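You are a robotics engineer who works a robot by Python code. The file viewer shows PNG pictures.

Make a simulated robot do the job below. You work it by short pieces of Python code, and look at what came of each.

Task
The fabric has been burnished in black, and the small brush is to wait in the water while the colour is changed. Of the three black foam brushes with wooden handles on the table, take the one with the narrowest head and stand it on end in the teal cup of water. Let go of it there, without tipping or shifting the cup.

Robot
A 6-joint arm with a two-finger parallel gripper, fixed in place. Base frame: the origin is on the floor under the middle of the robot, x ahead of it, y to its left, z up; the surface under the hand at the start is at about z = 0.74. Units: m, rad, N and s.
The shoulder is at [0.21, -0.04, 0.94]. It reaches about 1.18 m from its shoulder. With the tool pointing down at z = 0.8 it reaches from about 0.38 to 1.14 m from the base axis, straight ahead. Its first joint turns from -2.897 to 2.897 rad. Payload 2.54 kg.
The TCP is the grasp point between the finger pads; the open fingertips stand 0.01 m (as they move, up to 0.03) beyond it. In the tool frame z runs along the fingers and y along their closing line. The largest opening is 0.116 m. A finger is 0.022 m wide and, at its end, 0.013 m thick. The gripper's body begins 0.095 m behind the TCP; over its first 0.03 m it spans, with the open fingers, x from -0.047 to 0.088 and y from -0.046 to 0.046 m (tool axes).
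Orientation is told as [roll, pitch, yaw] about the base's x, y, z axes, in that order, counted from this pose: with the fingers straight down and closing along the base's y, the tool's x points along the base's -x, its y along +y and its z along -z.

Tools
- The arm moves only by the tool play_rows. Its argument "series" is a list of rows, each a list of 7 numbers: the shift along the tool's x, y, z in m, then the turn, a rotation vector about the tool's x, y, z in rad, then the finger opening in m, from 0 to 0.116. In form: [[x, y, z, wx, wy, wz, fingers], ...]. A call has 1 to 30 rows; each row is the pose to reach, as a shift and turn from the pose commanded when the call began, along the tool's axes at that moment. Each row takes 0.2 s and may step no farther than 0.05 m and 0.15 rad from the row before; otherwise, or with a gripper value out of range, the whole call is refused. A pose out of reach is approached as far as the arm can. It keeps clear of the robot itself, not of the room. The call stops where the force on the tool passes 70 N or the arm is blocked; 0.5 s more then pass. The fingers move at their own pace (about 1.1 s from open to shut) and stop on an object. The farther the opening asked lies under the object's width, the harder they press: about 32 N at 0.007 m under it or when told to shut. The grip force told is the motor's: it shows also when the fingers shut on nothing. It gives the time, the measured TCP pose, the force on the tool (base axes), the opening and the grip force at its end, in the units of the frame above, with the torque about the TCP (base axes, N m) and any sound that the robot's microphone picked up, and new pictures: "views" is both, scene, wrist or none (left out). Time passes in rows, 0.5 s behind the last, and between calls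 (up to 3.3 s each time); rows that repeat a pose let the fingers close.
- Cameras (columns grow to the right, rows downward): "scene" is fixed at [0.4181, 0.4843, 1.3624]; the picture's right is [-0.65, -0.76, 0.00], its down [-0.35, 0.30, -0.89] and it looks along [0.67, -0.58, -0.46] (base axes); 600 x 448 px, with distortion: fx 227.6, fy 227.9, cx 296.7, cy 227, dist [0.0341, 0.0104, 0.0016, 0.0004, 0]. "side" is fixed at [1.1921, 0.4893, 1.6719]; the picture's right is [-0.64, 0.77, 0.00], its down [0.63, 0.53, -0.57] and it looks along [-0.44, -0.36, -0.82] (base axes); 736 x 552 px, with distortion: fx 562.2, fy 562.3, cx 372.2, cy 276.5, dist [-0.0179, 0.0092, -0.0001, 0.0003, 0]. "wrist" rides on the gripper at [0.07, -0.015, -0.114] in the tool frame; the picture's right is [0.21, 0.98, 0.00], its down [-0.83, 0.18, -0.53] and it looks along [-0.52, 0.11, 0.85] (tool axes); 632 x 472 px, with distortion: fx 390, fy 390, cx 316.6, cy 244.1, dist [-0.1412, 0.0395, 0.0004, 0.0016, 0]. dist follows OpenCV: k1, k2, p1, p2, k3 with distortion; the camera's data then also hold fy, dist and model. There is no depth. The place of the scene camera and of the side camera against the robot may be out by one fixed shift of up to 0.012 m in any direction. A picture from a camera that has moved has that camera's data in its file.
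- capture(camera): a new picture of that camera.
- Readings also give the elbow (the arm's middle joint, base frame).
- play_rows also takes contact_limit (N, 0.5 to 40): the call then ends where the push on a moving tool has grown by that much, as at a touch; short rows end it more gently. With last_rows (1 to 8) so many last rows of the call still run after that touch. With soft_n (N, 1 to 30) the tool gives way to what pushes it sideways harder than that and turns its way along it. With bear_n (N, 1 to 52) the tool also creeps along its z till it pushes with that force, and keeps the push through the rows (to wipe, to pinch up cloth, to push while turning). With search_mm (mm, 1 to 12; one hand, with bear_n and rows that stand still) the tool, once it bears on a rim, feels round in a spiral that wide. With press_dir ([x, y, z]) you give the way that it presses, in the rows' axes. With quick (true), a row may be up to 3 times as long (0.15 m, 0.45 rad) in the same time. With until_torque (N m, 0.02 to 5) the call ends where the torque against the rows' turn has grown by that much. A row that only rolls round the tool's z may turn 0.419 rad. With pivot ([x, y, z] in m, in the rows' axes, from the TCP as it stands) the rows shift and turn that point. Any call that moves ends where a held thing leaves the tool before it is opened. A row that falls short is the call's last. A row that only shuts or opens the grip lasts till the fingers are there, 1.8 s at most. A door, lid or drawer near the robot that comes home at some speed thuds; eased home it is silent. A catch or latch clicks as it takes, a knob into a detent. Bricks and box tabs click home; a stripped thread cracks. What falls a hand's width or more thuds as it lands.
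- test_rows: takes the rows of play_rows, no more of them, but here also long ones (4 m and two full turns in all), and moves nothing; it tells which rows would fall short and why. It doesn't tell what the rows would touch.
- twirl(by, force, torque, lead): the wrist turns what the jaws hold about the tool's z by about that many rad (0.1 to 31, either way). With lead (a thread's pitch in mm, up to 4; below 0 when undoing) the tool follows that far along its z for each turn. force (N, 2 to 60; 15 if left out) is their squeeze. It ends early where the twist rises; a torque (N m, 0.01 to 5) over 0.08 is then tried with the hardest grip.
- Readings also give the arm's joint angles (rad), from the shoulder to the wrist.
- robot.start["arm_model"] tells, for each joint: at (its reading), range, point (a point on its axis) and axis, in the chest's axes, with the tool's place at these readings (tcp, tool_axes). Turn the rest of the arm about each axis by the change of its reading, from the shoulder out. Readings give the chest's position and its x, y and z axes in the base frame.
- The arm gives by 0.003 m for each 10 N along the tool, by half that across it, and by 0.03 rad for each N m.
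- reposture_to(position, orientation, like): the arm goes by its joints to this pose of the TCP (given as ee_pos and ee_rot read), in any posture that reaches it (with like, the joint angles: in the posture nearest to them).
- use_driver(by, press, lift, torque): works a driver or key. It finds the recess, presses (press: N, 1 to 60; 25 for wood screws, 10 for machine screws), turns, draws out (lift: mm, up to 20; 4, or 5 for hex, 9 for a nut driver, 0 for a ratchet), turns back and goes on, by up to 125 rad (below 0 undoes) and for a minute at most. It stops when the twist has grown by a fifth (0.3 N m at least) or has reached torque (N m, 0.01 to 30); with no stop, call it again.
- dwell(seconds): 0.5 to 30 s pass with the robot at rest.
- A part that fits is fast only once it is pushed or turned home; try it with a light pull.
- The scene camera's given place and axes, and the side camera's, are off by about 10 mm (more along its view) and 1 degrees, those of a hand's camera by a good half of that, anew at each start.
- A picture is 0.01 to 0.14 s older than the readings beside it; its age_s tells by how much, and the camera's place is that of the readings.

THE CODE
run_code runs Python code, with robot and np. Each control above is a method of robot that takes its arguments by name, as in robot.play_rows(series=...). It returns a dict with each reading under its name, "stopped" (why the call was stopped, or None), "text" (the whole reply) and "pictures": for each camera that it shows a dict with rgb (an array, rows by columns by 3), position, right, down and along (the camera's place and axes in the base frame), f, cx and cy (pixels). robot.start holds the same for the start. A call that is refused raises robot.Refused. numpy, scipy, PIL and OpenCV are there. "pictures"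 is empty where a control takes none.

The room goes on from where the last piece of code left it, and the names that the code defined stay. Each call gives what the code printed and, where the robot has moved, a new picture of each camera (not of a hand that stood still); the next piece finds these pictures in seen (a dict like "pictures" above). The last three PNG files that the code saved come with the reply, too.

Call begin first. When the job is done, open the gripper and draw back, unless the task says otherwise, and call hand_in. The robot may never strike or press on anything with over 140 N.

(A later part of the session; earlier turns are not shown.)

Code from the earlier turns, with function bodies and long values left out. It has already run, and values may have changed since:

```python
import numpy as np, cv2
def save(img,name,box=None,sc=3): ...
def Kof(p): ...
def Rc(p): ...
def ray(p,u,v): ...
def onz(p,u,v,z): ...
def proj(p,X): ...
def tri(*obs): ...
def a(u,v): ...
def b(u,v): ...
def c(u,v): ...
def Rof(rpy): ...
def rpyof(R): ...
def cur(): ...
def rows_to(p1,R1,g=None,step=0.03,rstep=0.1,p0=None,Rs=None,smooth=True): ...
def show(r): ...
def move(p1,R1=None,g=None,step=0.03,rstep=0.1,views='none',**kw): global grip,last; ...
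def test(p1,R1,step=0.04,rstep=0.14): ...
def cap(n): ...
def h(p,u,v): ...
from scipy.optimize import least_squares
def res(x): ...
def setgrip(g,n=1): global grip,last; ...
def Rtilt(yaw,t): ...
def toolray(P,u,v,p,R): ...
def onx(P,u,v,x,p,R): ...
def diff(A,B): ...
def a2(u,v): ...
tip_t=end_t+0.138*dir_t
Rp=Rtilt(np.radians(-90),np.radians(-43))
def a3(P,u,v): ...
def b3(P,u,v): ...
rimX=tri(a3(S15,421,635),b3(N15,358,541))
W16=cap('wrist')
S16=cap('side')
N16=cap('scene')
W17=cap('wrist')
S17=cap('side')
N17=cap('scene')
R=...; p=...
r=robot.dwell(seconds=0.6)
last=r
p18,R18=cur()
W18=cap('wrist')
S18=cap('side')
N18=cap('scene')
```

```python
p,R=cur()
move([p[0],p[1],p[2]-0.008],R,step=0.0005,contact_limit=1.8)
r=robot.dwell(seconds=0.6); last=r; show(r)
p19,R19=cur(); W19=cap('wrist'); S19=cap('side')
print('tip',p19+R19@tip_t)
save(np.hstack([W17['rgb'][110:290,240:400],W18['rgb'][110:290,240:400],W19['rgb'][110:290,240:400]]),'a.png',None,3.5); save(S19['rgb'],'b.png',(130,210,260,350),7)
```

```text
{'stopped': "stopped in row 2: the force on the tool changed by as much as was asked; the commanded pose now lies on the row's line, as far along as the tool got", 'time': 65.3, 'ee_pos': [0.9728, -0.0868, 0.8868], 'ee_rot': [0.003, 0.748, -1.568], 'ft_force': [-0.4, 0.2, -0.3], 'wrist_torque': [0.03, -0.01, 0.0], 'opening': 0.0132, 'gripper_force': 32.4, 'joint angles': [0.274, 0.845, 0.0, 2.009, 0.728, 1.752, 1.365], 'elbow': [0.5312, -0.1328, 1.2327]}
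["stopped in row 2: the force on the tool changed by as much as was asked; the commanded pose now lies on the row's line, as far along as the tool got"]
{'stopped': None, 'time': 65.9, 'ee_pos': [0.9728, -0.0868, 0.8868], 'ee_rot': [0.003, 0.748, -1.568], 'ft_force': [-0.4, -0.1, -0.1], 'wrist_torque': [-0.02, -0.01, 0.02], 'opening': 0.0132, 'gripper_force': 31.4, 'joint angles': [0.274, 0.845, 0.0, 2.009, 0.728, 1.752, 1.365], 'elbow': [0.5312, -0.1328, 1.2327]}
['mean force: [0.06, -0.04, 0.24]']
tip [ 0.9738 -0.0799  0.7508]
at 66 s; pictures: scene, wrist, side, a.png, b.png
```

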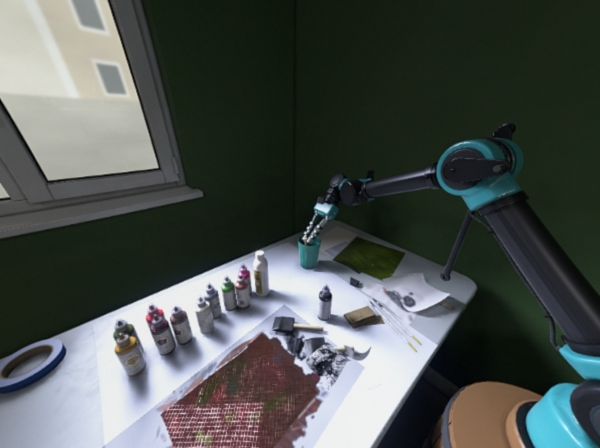

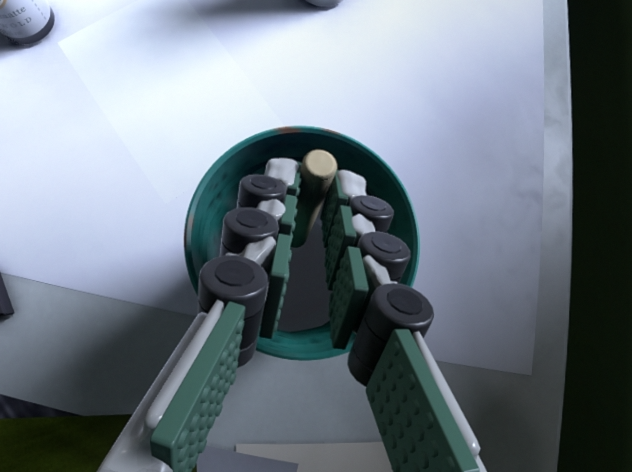

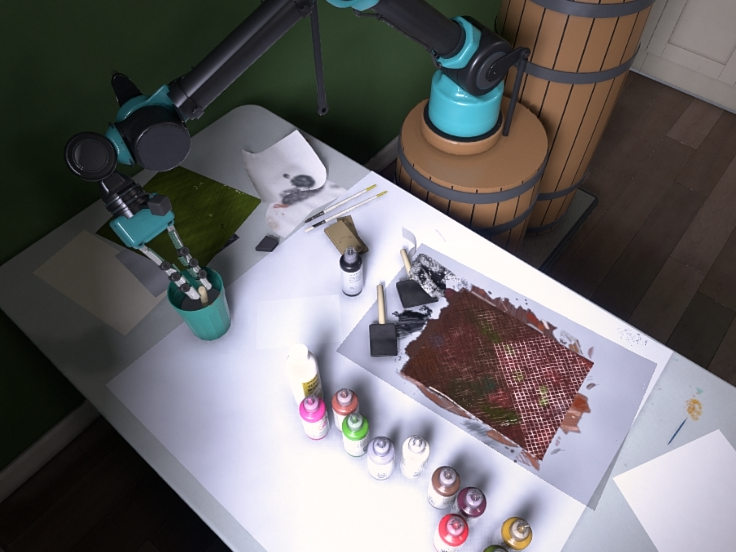

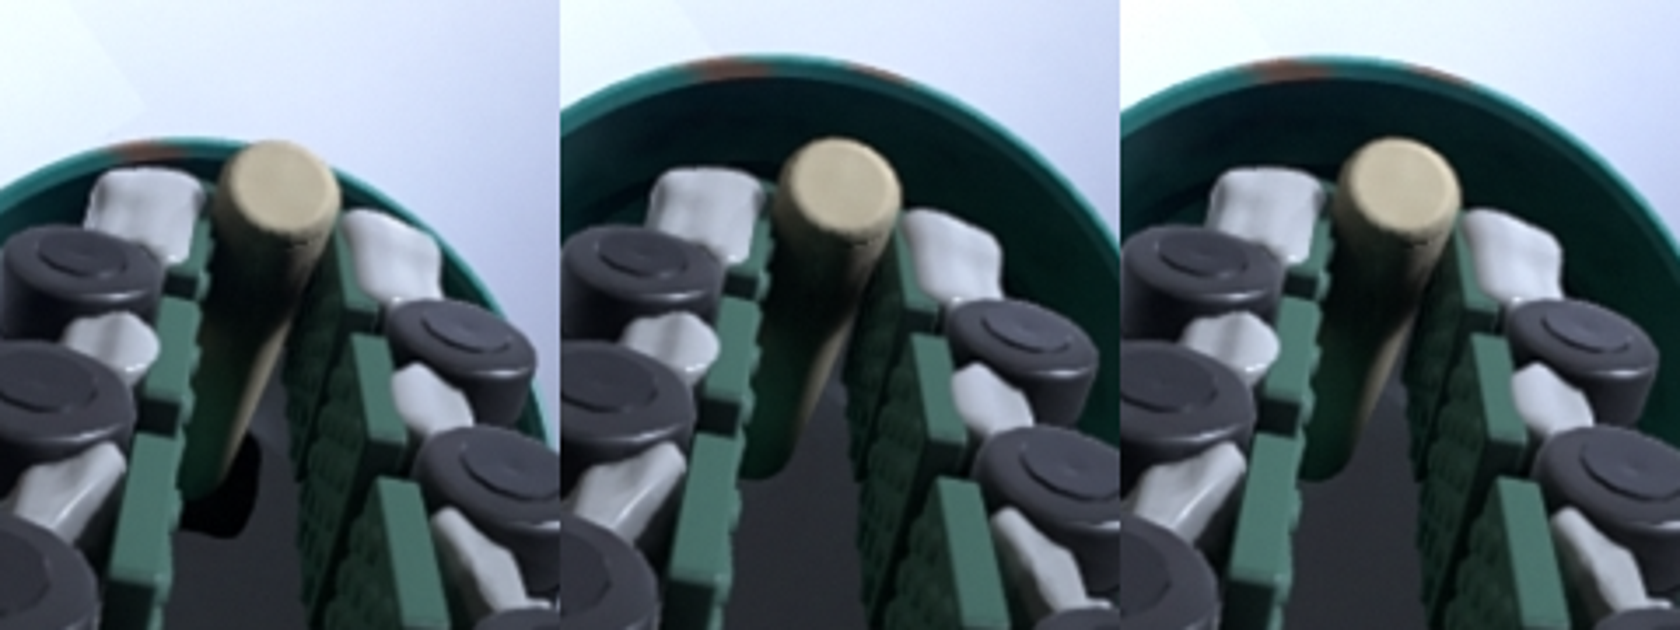

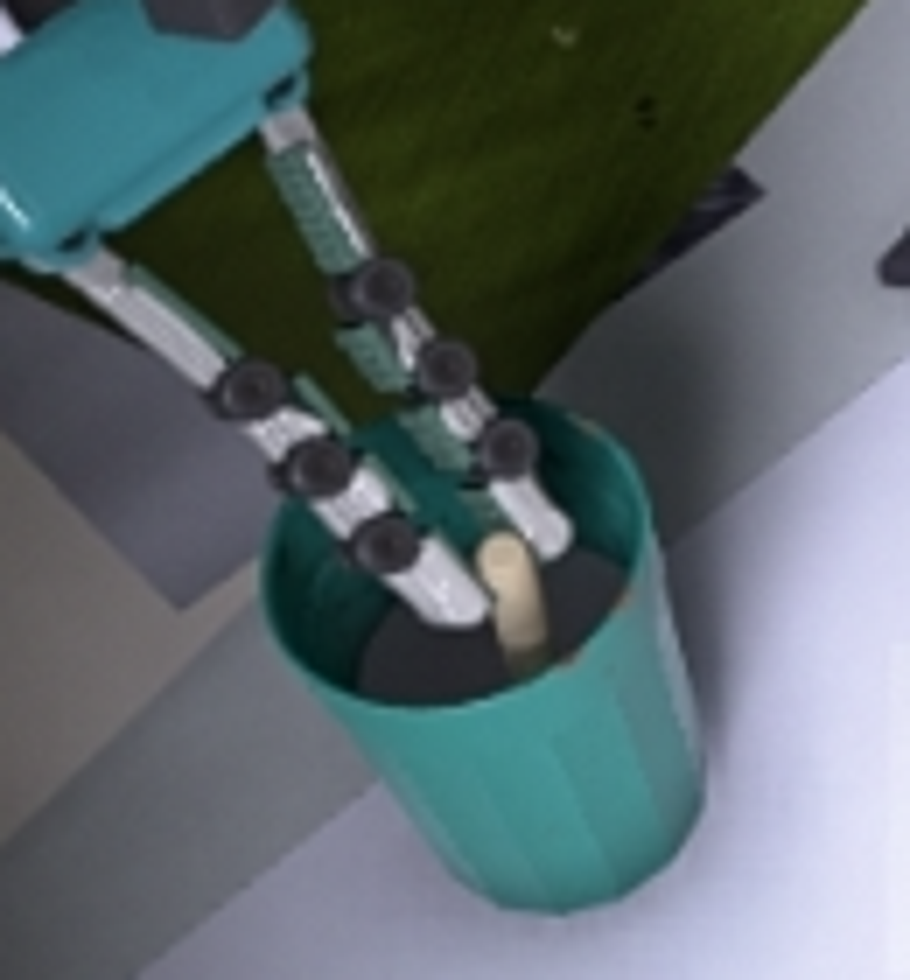

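```python
setgrip(0.018,2); setgrip(0.024,2)
r=robot.dwell(seconds=1.0); last=r; show(r)
W20=cap('wrist'); S20=cap('side')
save(W20['rgb'],'a.png',None,2); save(S20['rgb'],'b.png',(130,210,260,350),7)
```

```text
{'stopped': None, 'time': 67.0, 'ee_pos': [0.973, -0.0868, 0.887], 'ee_rot': [0.002, 0.747, -1.569], 'ft_force': [0.1, -0.4, 0.8], 'wrist_torque': [0.02, -0.02, 0.01], 'opening': 0.0184, 'gripper_force': 0.1, 'joint angles': [0.274, 0.846, 0.0, 2.009, 0.73, 1.754, 1.365], 'elbow': [0.5312, -0.1328, 1.2327]}
['mean force: [0.14, -0.03, 0.2]']
{'stopped': None, 'time': 68.0, 'ee_pos': [0.9724, -0.087, 0.8869], 'ee_rot': [0.002, 0.747, -1.571], 'ft_force': [0.1, 0.2, 0.1], 'wrist_torque': [0.01, 0.02, 0.0], 'opening': 0.0244, 'gripper_force': 0.0, 'joint angles': [0.274, 0.846, 0.0, 2.009, 0.73, 1.756, 1.367], 'elbow': [0.5312, -0.1328, 1.2327]}
['mean force: [0.05, 0.11, 0.28]']
{'stopped': None, 'time': 69.0, 'ee_pos': [0.9724, -0.087, 0.8869], 'ee_rot': [0.002, 0.747, -1.571], 'ft_force': [0.1, -1.0, -0.1], 'wrist_torque': [-0.01, -0.02, 0.0], 'opening': 0.0244, 'gripper_force': 0.0, 'joint angles': [0.274, 0.846, 0.0, 2.009, 0.73, 1.756, 1.367], 'elbow': [0.5312, -0.1328, 1.2327]}
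['mean force: [0.18, 0.29, -0.04]']
at 69 s; pictures: scene, wrist, side, a.png, b.png
```

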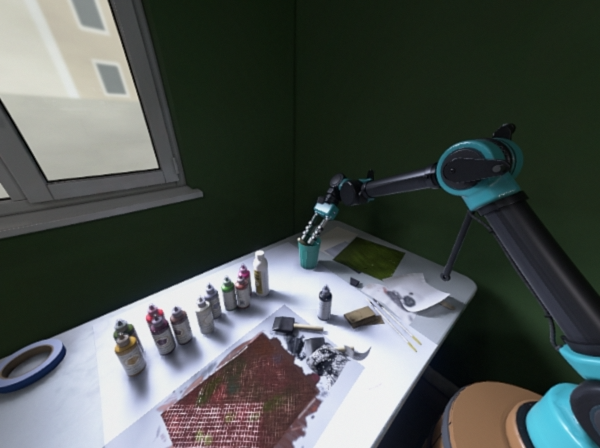

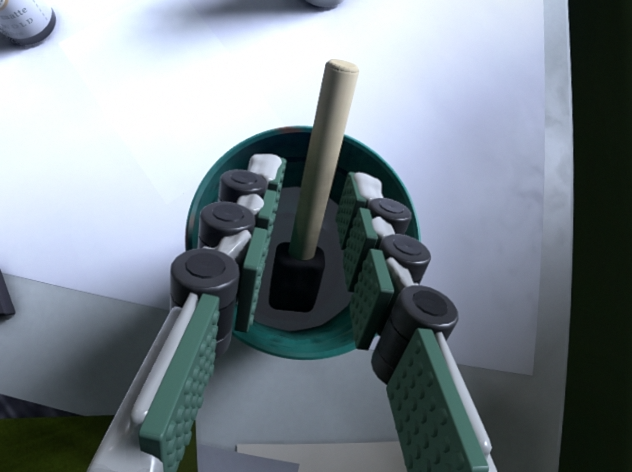

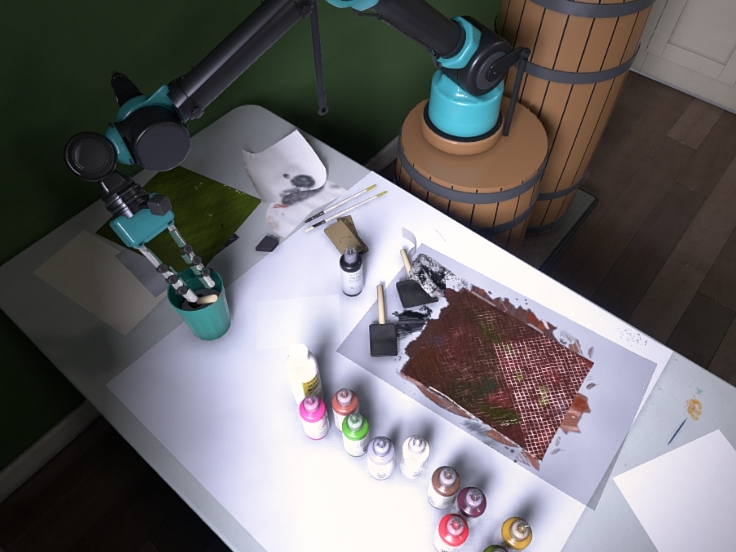

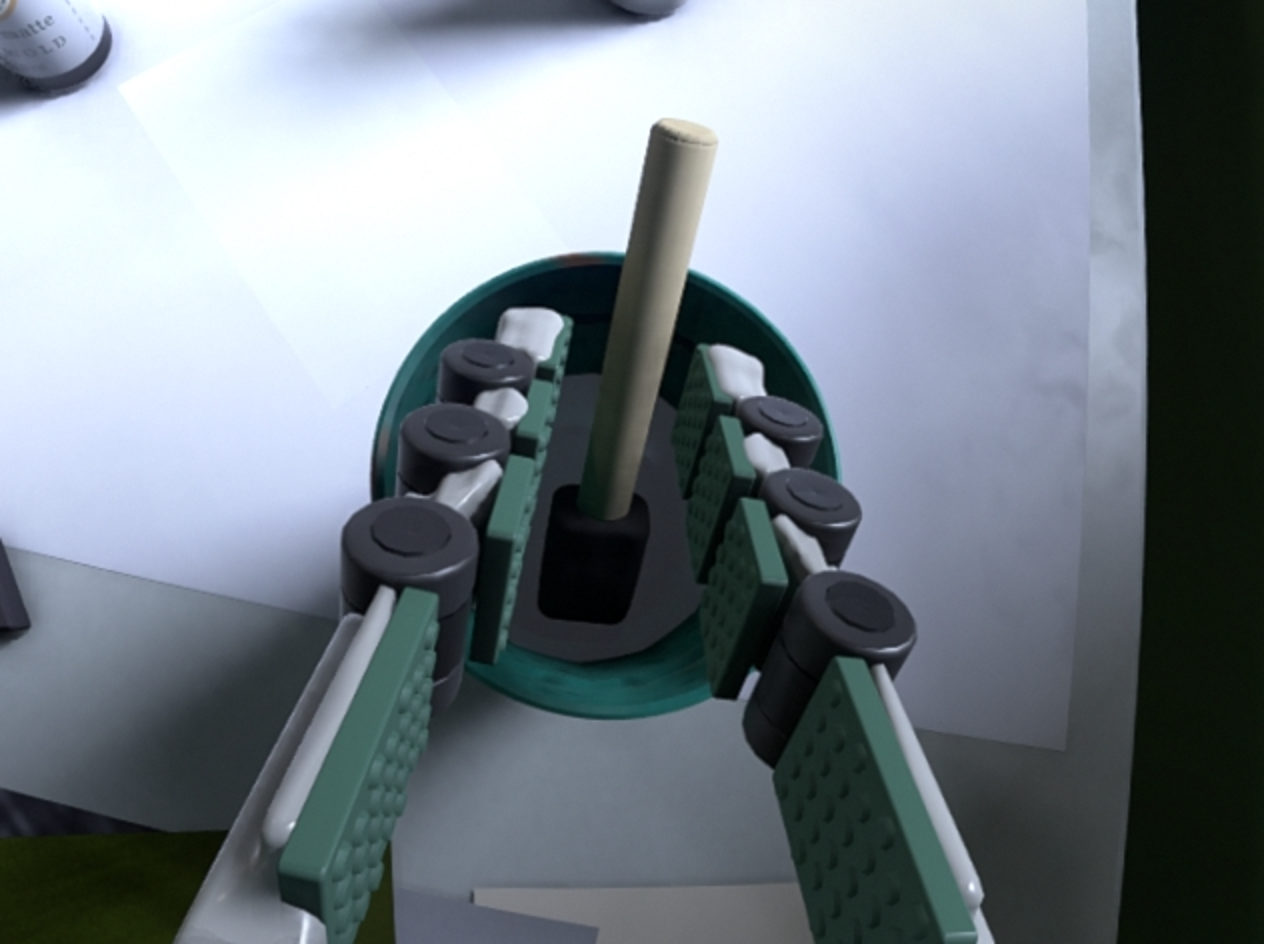

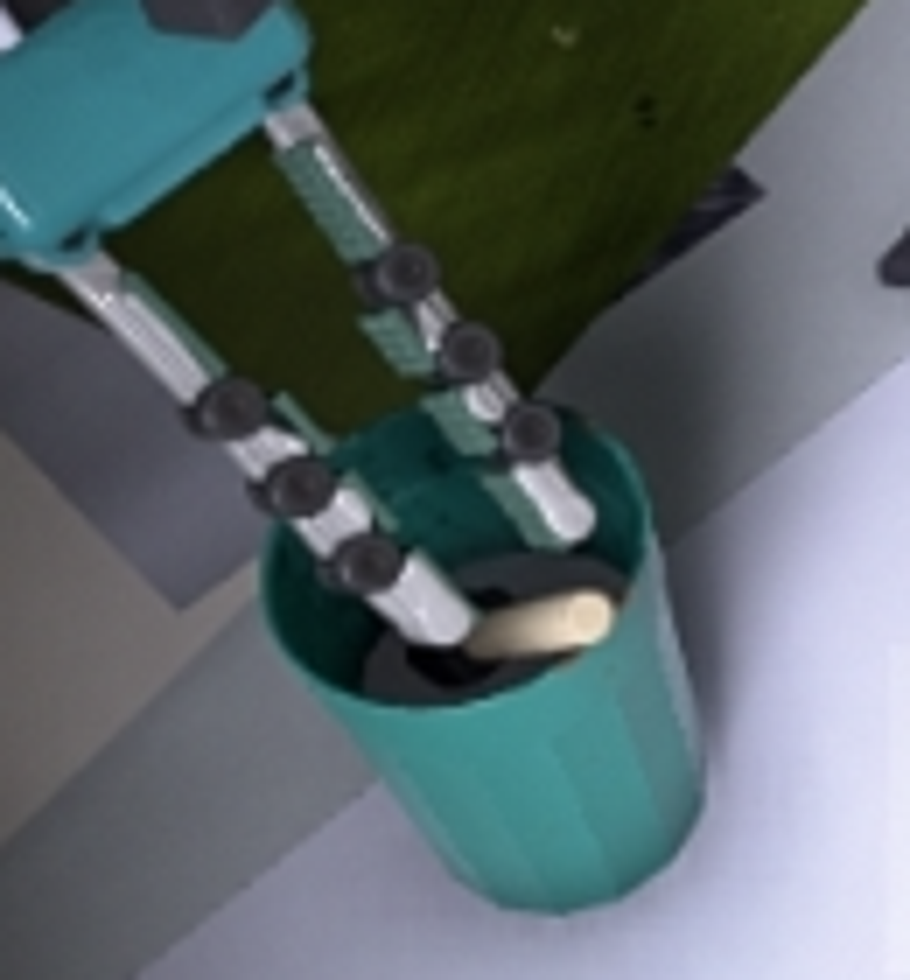

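```python
p,R=cur()
move(p-R[:,2]*0.03+np.array([0,0,0.025]),R,step=0.004,contact_limit=2.5)
W21=cap('wrist')
p,R=cur()
move(p+np.array([0,-0.03,0.04]),R,step=0.01)
setgrip(0.116)
r=robot.dwell(seconds=2.0); last=r; show(r)
W22=cap('wrist'); S22=cap('side'); N22=cap('scene')
save(W22['rgb'],'a.png',None,2); save(S22['rgb'],'b.png',(130,210,260,350),7); save(N22['rgb'],'c.png',(270,190,360,280),10)
```

```text
{'stopped': None, 'time': 72.1, 'ee_pos': [0.9711, -0.1079, 0.9326], 'ee_rot': [0.002, 0.747, -1.569], 'ft_force': [0.7, -0.7, 0.3], 'wrist_torque': [0.0, -0.01, 0.03], 'opening': 0.0244, 'gripper_force': 0.0, 'joint angles': [0.3, 0.815, 0.0, 1.909, 0.726, 1.772, 1.346], 'elbow': [0.5199, -0.1351, 1.2446]}
{'stopped': None, 'time': 73.7, 'ee_pos': [0.9722, -0.1385, 0.9714], 'ee_rot': [0.0, 0.747, -1.569], 'ft_force': [0.2, -0.8, 0.8], 'wrist_torque': [-0.03, 0.03, 0.0], 'opening': 0.0244, 'gripper_force': 0.1, 'joint angles': [0.335, 0.808, 0.0, 1.812, 0.719, 1.796, 1.319], 'elbow': [0.5163, -0.1473, 1.2484]}
{'stopped': None, 'time': 75.3, 'ee_pos': [0.9724, -0.1389, 0.9715], 'ee_rot': [-0.001, 0.751, -1.572], 'ft_force': [0.6, -0.2, -0.2], 'wrist_torque': [-0.02, 0.0, 0.01], 'opening': 0.1159, 'gripper_force': 0.1, 'joint angles': [0.335, 0.81, 0.0, 1.81, 0.721, 1.798, 1.321], 'elbow': [0.514, -0.1471, 1.2461]}
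['mean force: [0.1, -0.06, 0.05]']
{'stopped': None, 'time': 77.3, 'ee_pos': [0.9725, -0.1389, 0.9715], 'ee_rot': [-0.001, 0.751, -1.57], 'ft_force': [0.4, 0.4, 0.3], 'wrist_torque': [-0.03, -0.01, -0.04], 'opening': 0.1159, 'gripper_force': 0.0, 'joint angles': [0.335, 0.81, 0.0, 1.81, 0.721, 1.798, 1.321], 'elbow': [0.514, -0.1471, 1.2461]}
['mean force: [0.06, 0.08, -0.08]']
at 77 s; pictures: scene, wrist, side, a.png, b.png, c.png
```

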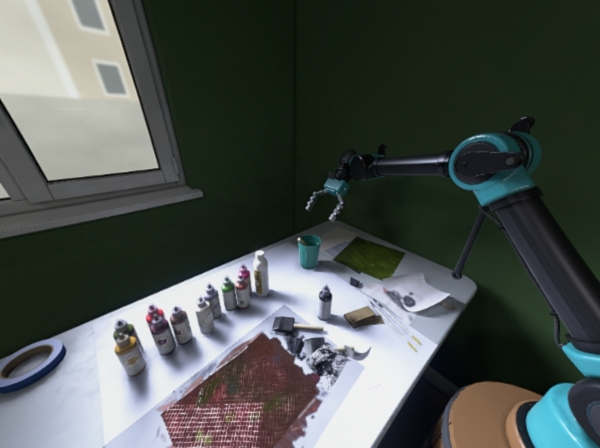

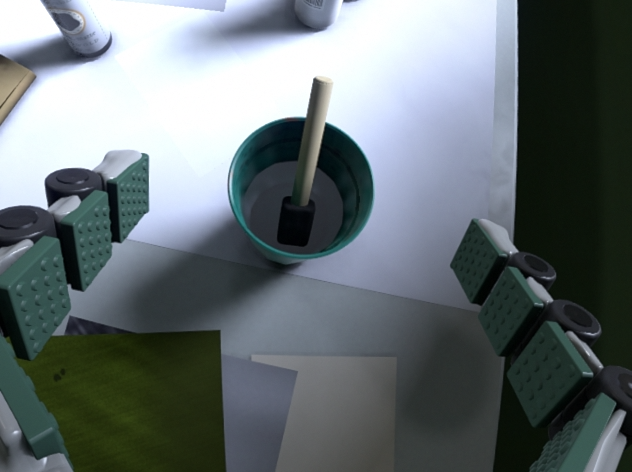

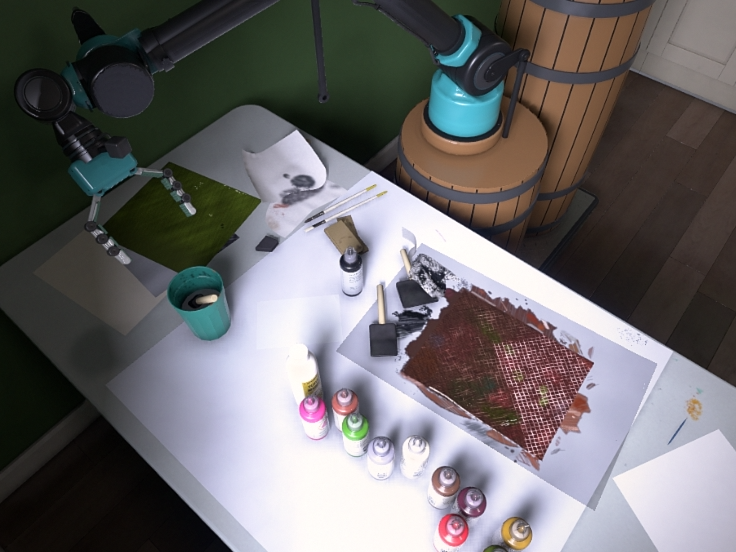

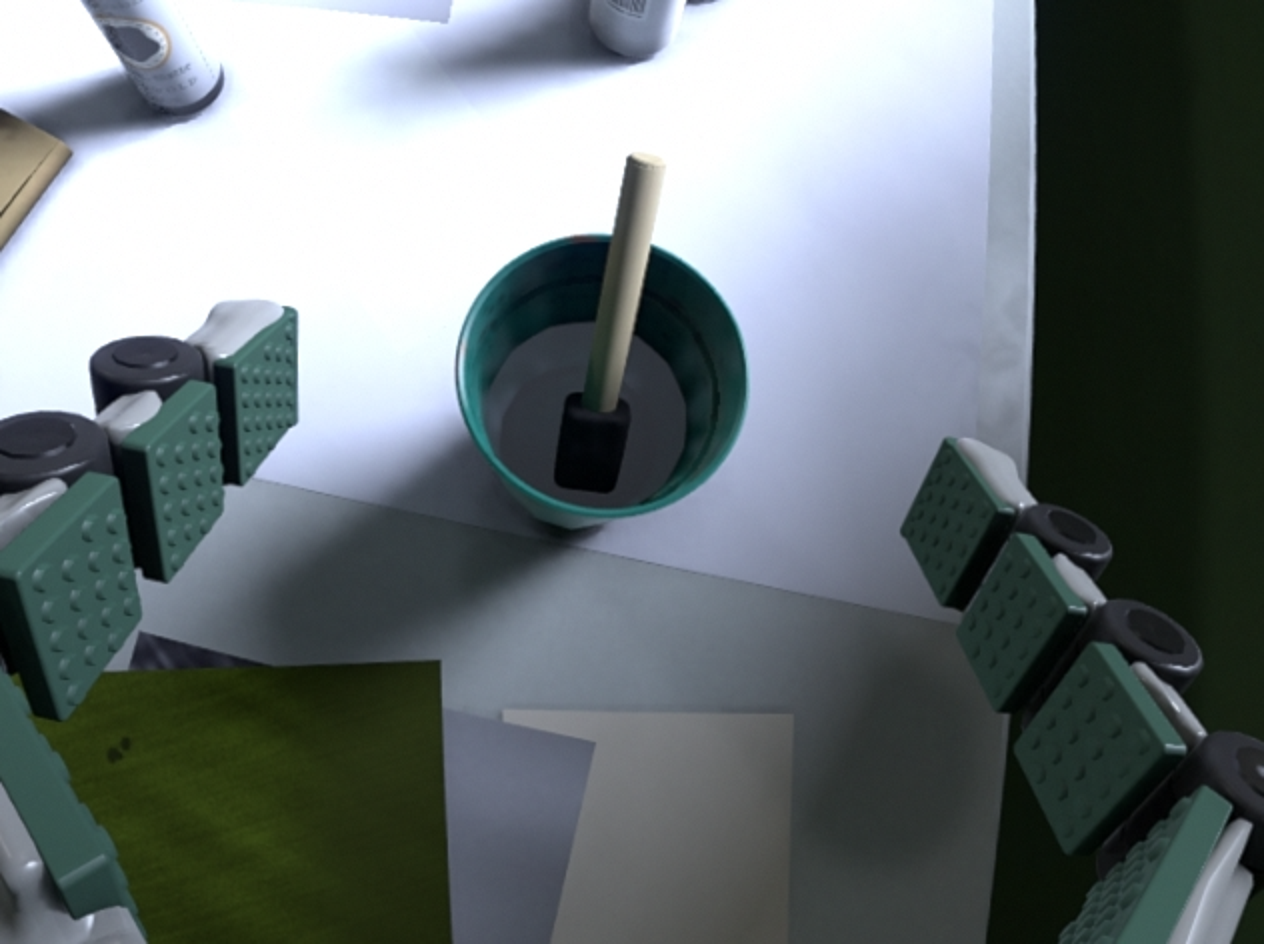

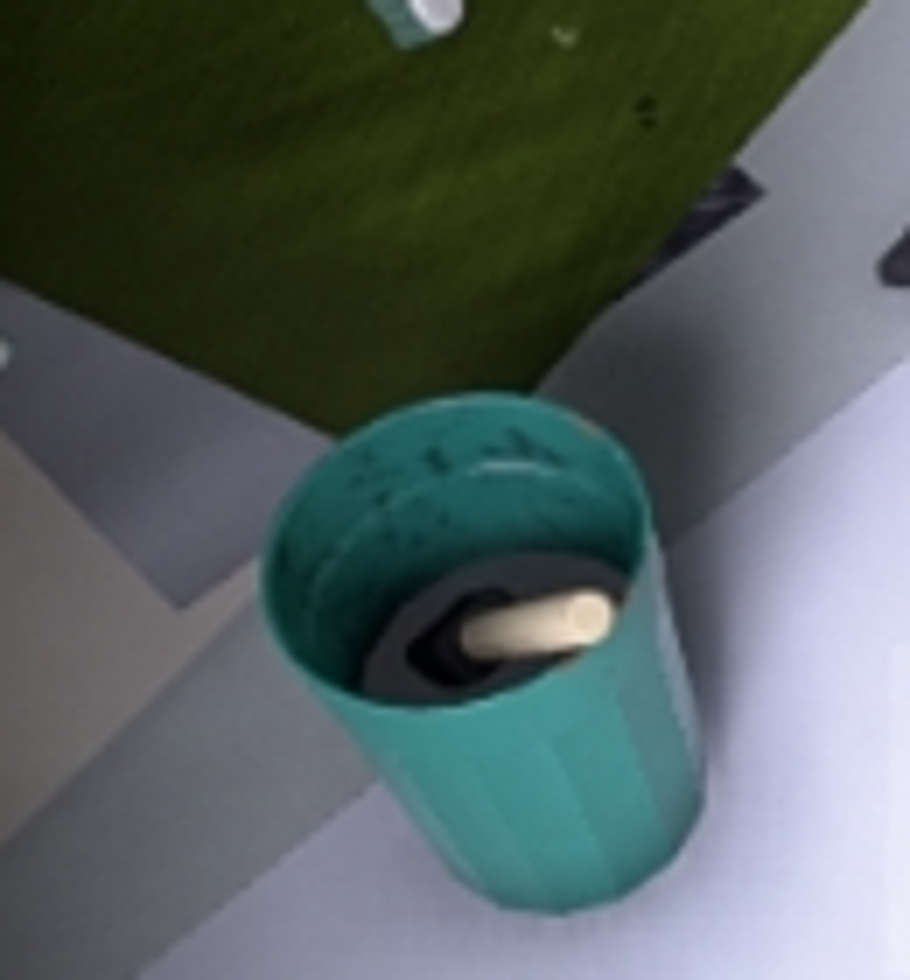

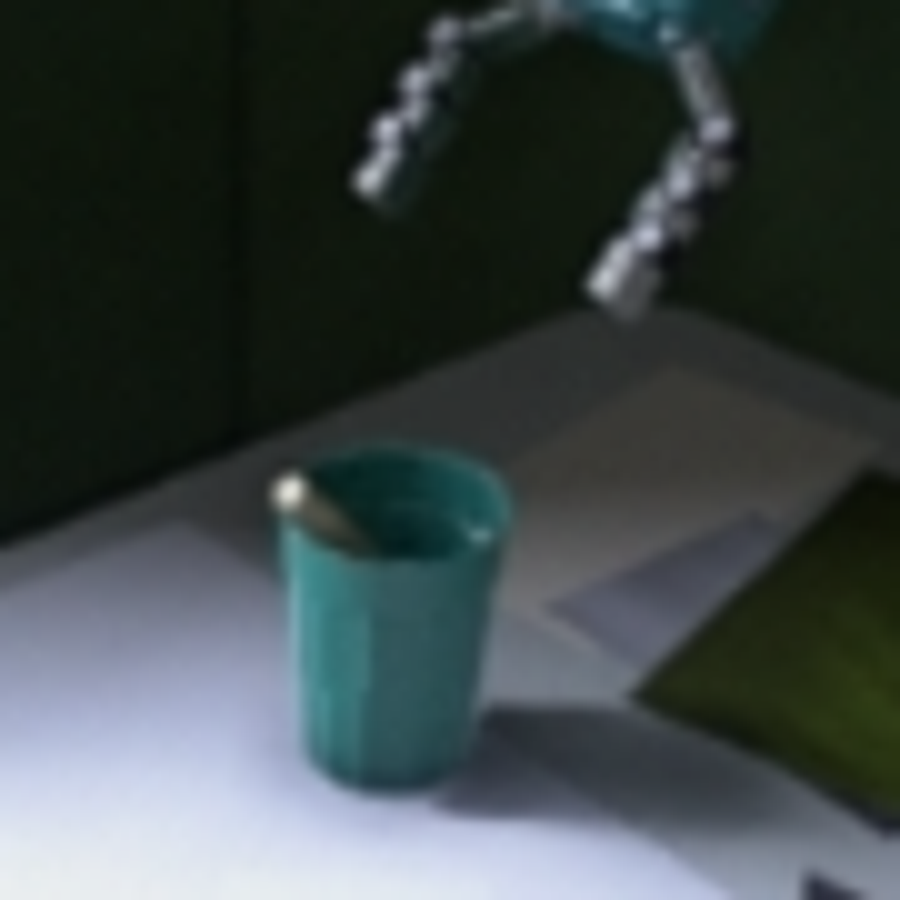

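```python
T=tri(h(W20,685,131),h(W22,646,160)); Nk=tri(h(W20,605,503),h(W22,599,401))
print(T,Nk); d=T[0]-Nk[0]; print(np.linalg.norm(d),np.degrees(np.arccos(d[2]/np.linalg.norm(d))))
print('water line',tri(h(W20,583,622),h(W22,585,490)))
def a4(P,u,v): return (P,130+u/7-.43,210+v/7-.43)
def b4(P,u,v): return (P,270+u/10-.45,190+v/10-.45)
print('top-rim',tri(a4(S22,590,618),b4(N22,289,490))[0]-rimX[0])
save(W21['rgb'],'a.png',None,2)
```

```text
(array([ 0.97  , -0.0181,  0.8883]), [0.0008, 0.0008]) (array([ 0.9706, -0.0861,  0.8476]), [0.0003, 0.0003])
0.07926896713680605 59.06660833174824
water line (array([ 0.9725, -0.1121,  0.8185]), [0.0002, 0.0002])
top-rim [0.     0.058  0.0283]
at 77 s; pictures: a.png
```

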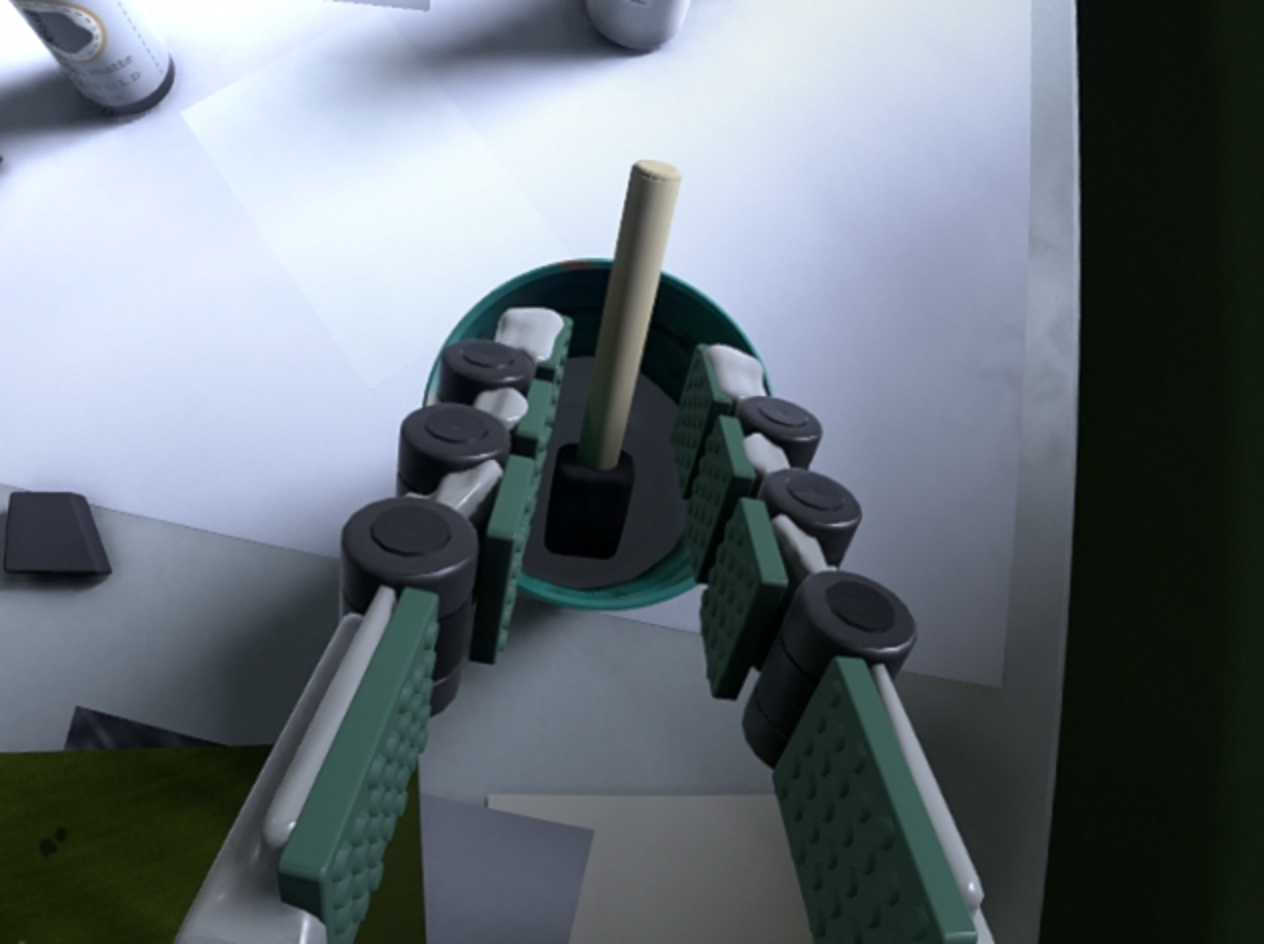

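```python
r=robot.dwell(seconds=20); last=r
W23=cap('wrist')
p,R=cur(); p22=p.copy()
move(p+np.array([-0.075,0.02,0.01]),R,step=0.015); r=robot.dwell(seconds=0.5); last=r
W24=cap('wrist')
move(p22+np.array([0.06,0.02,0.01]),R,step=0.015); r=robot.dwell(seconds=0.5); last=r
W25=cap('wrist')
save(np.hstack([W22['rgb'][50:290,210:400],W23['rgb'][50:290,210:400]]),'a.png',None,4)
save(W24['rgb'],'b.png',None,2); save(W25['rgb'],'c.png',None,2)
```

```text
{'stopped': None, 'time': 99.0, 'ee_pos': [0.8981, -0.1185, 0.9818], 'ee_rot': [0.001, 0.751, -1.57], 'ft_force': [-0.2, -0.1, 0.6], 'wrist_torque': [-0.01, 0.0, 0.0], 'opening': 0.1159, 'gripper_force': 0.0, 'joint angles': [0.342, 0.62, 0.0, 1.93, 0.721, 1.799, 1.316], 'elbow': [0.4515, -0.1282, 1.3051]}
{'stopped': None, 'time': 101.6, 'ee_pos': [1.0314, -0.1189, 0.9816], 'ee_rot': [-0.005, 0.751, -1.571], 'ft_force': [-0.2, 0.7, 0.3], 'wrist_torque': [0.05, 0.0, -0.01], 'opening': 0.1159, 'gripper_force': 0.1, 'joint angles': [0.29, 0.955, 0.0, 1.658, 0.726, 1.77, 1.356], 'elbow': [0.5589, -0.1427, 1.1971]}
at 102 s; pictures: scene, wrist, side, a.png, b.png, c.png
```

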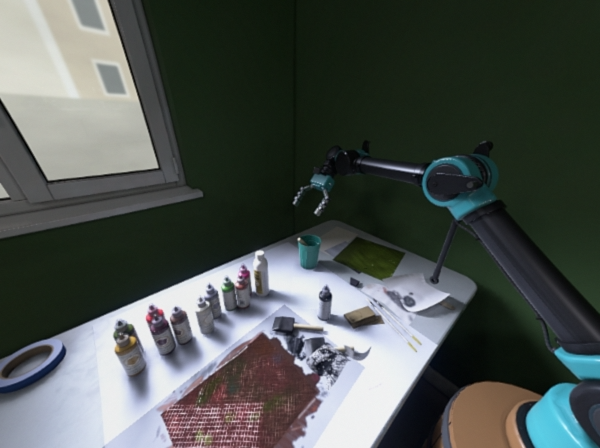

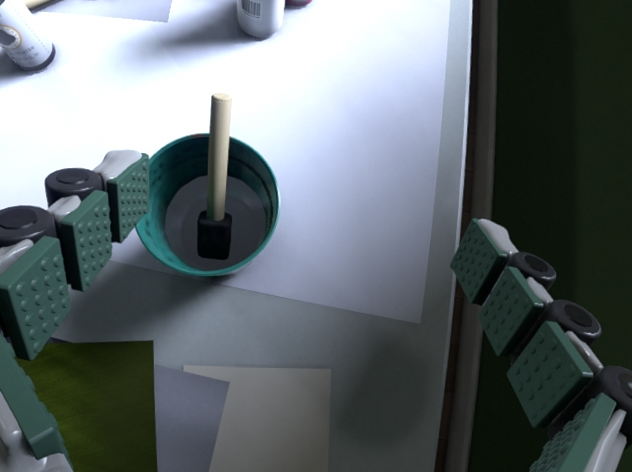

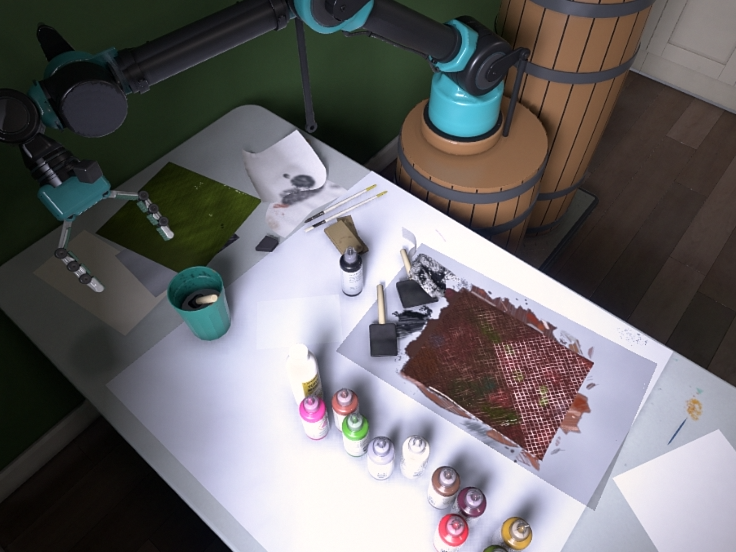

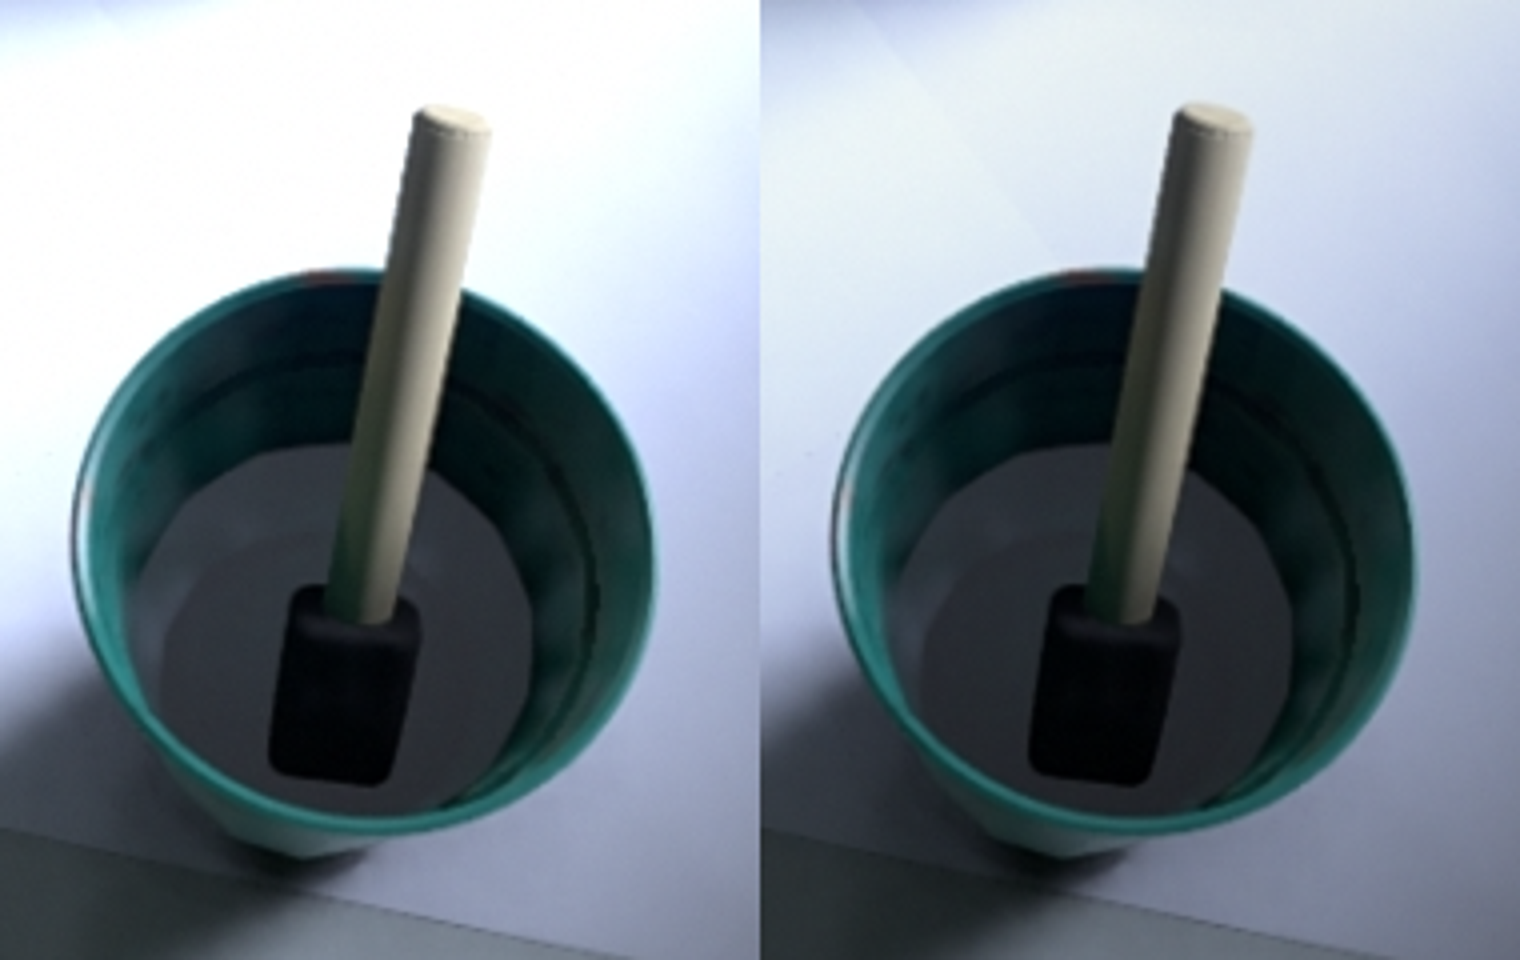

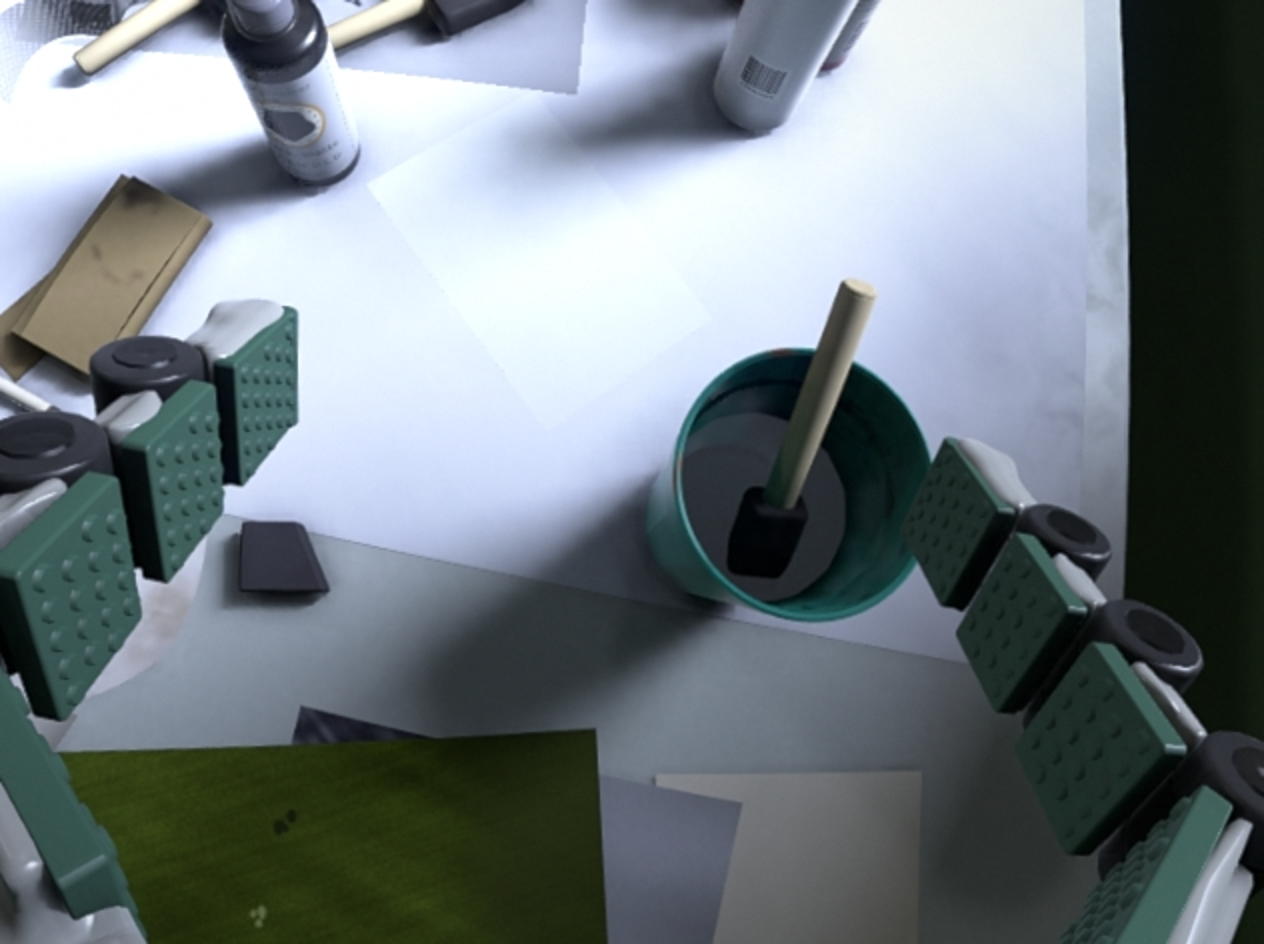

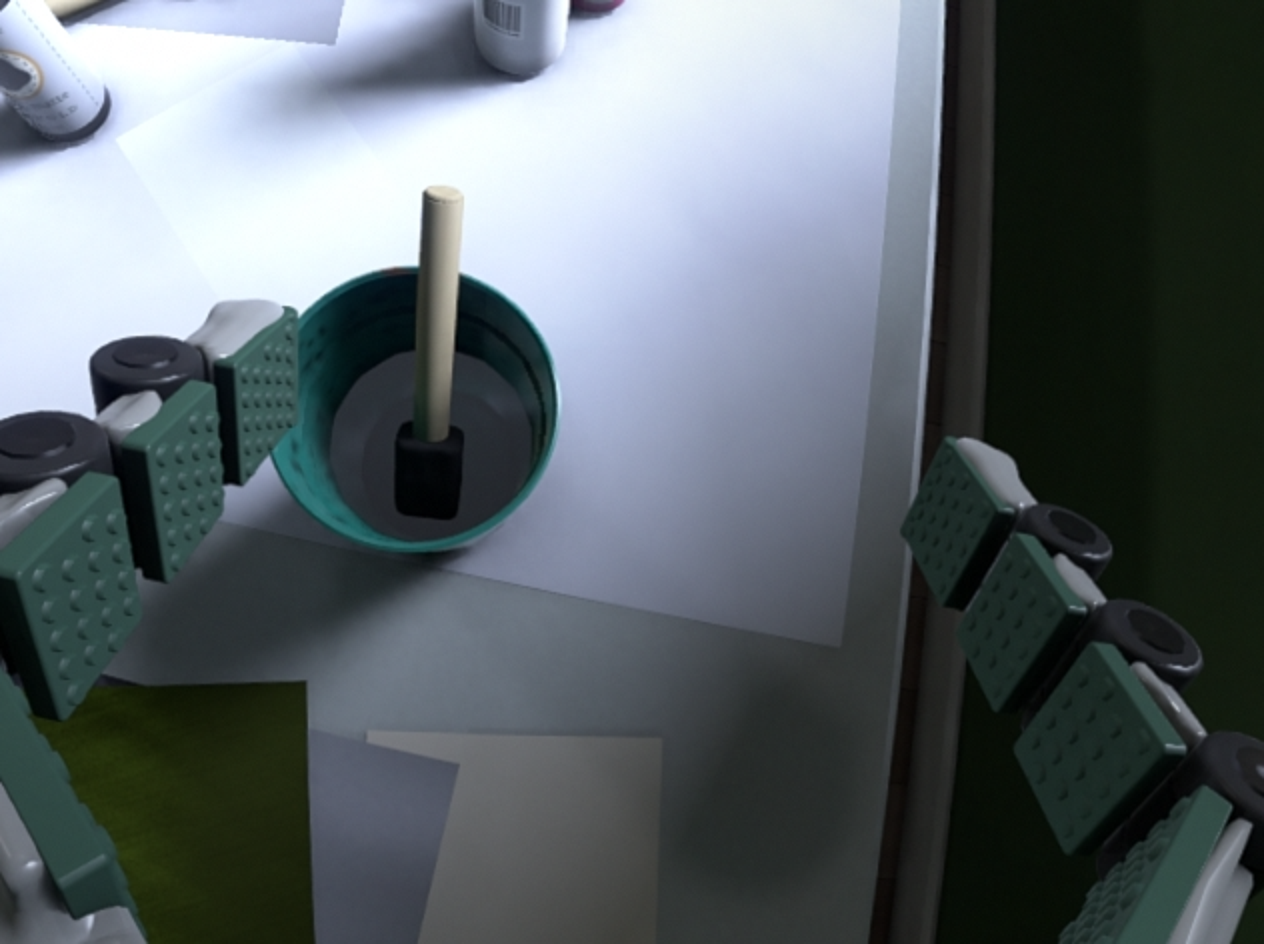

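```python
T=tri(h(W24,858,288),h(W25,443,193),h(W22,646,160)); Nk=tri(h(W24,781,497),h(W25,431,431),h(W22,599,401))
print(T,Nk); d=T[0]-Nk[0]; L=np.linalg.norm(d); print(L,np.degrees(np.arccos(d[2]/L)))
print('tip',T[0]-d/L*0.138)
print('water line',tri(h(W24,754,575),h(W25,427,517),h(W22,585,490)))
print('orange',tri(h(W24,783,353),h(W25,397,271),h(W22,583,238)))
rim=[(W22,[(457,375),(490,280),(583,235),(700,270),(748,380),(705,478),(600,519),(500,480)]),
     (W24,[(675,470),(705,388),(783,349),(890,385),(895,590),(815,621),(720,585)]),
     (W25,[(397,268),(500,292),(560,405),(520,508),(420,553),(320,525),(310,308)])]
f=least_squares(res,[.97,-.08,.86,.045]); print(f.x,np.abs(f.fun).max())
rim=[(W22,[(580,322),(520,343),(490,385),(670,375),(687,430),(665,485)]),(W24,[(750,413),(700,427),(830,455),(846,505),(830,565),(780,599)]),(W25,[(400,353),(350,385),(330,440),(355,505),(400,538),(500,375)])]
f2=least_squares(res,[.97,-.08,.82,.038]); print('water',f2.x,np.abs(f2.fun).max())
def boost(P,box): 
    im=P['rgb'][box[1]:box[3],box[0]:box[2]].astype(float)/255; return (np.clip(im*2,0,1)**0.6*255).astype(np.uint8)
save(np.hstack([boost(W24,(310,160,470,320)),boost(W25,(130,130,290,290))]),'a.png',None,5)
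```

```text
(array([ 0.9693, -0.0219,  0.8951]), [0.0007, 0.0009, 0.0003]) (array([ 0.9718, -0.0807,  0.8306]), [0.0003, 0.0005, 0.0007])
0.08732722899400457 42.33335430229408
tip [ 0.9732 -0.1148  0.7931]
water line (array([ 0.9733, -0.1089,  0.8032]), [0.0002, 0.0004, 0.0004])
orange (array([ 0.9549, -0.0379,  0.8678]), [0.0007, 0.0007, 0.0003])
[ 0.97   -0.0814  0.8672  0.0476] 0.0015374226830114912
water [ 0.9692 -0.0804  0.8081  0.0394] 0.0020400062112887057
at 102 s; pictures: a.png
```

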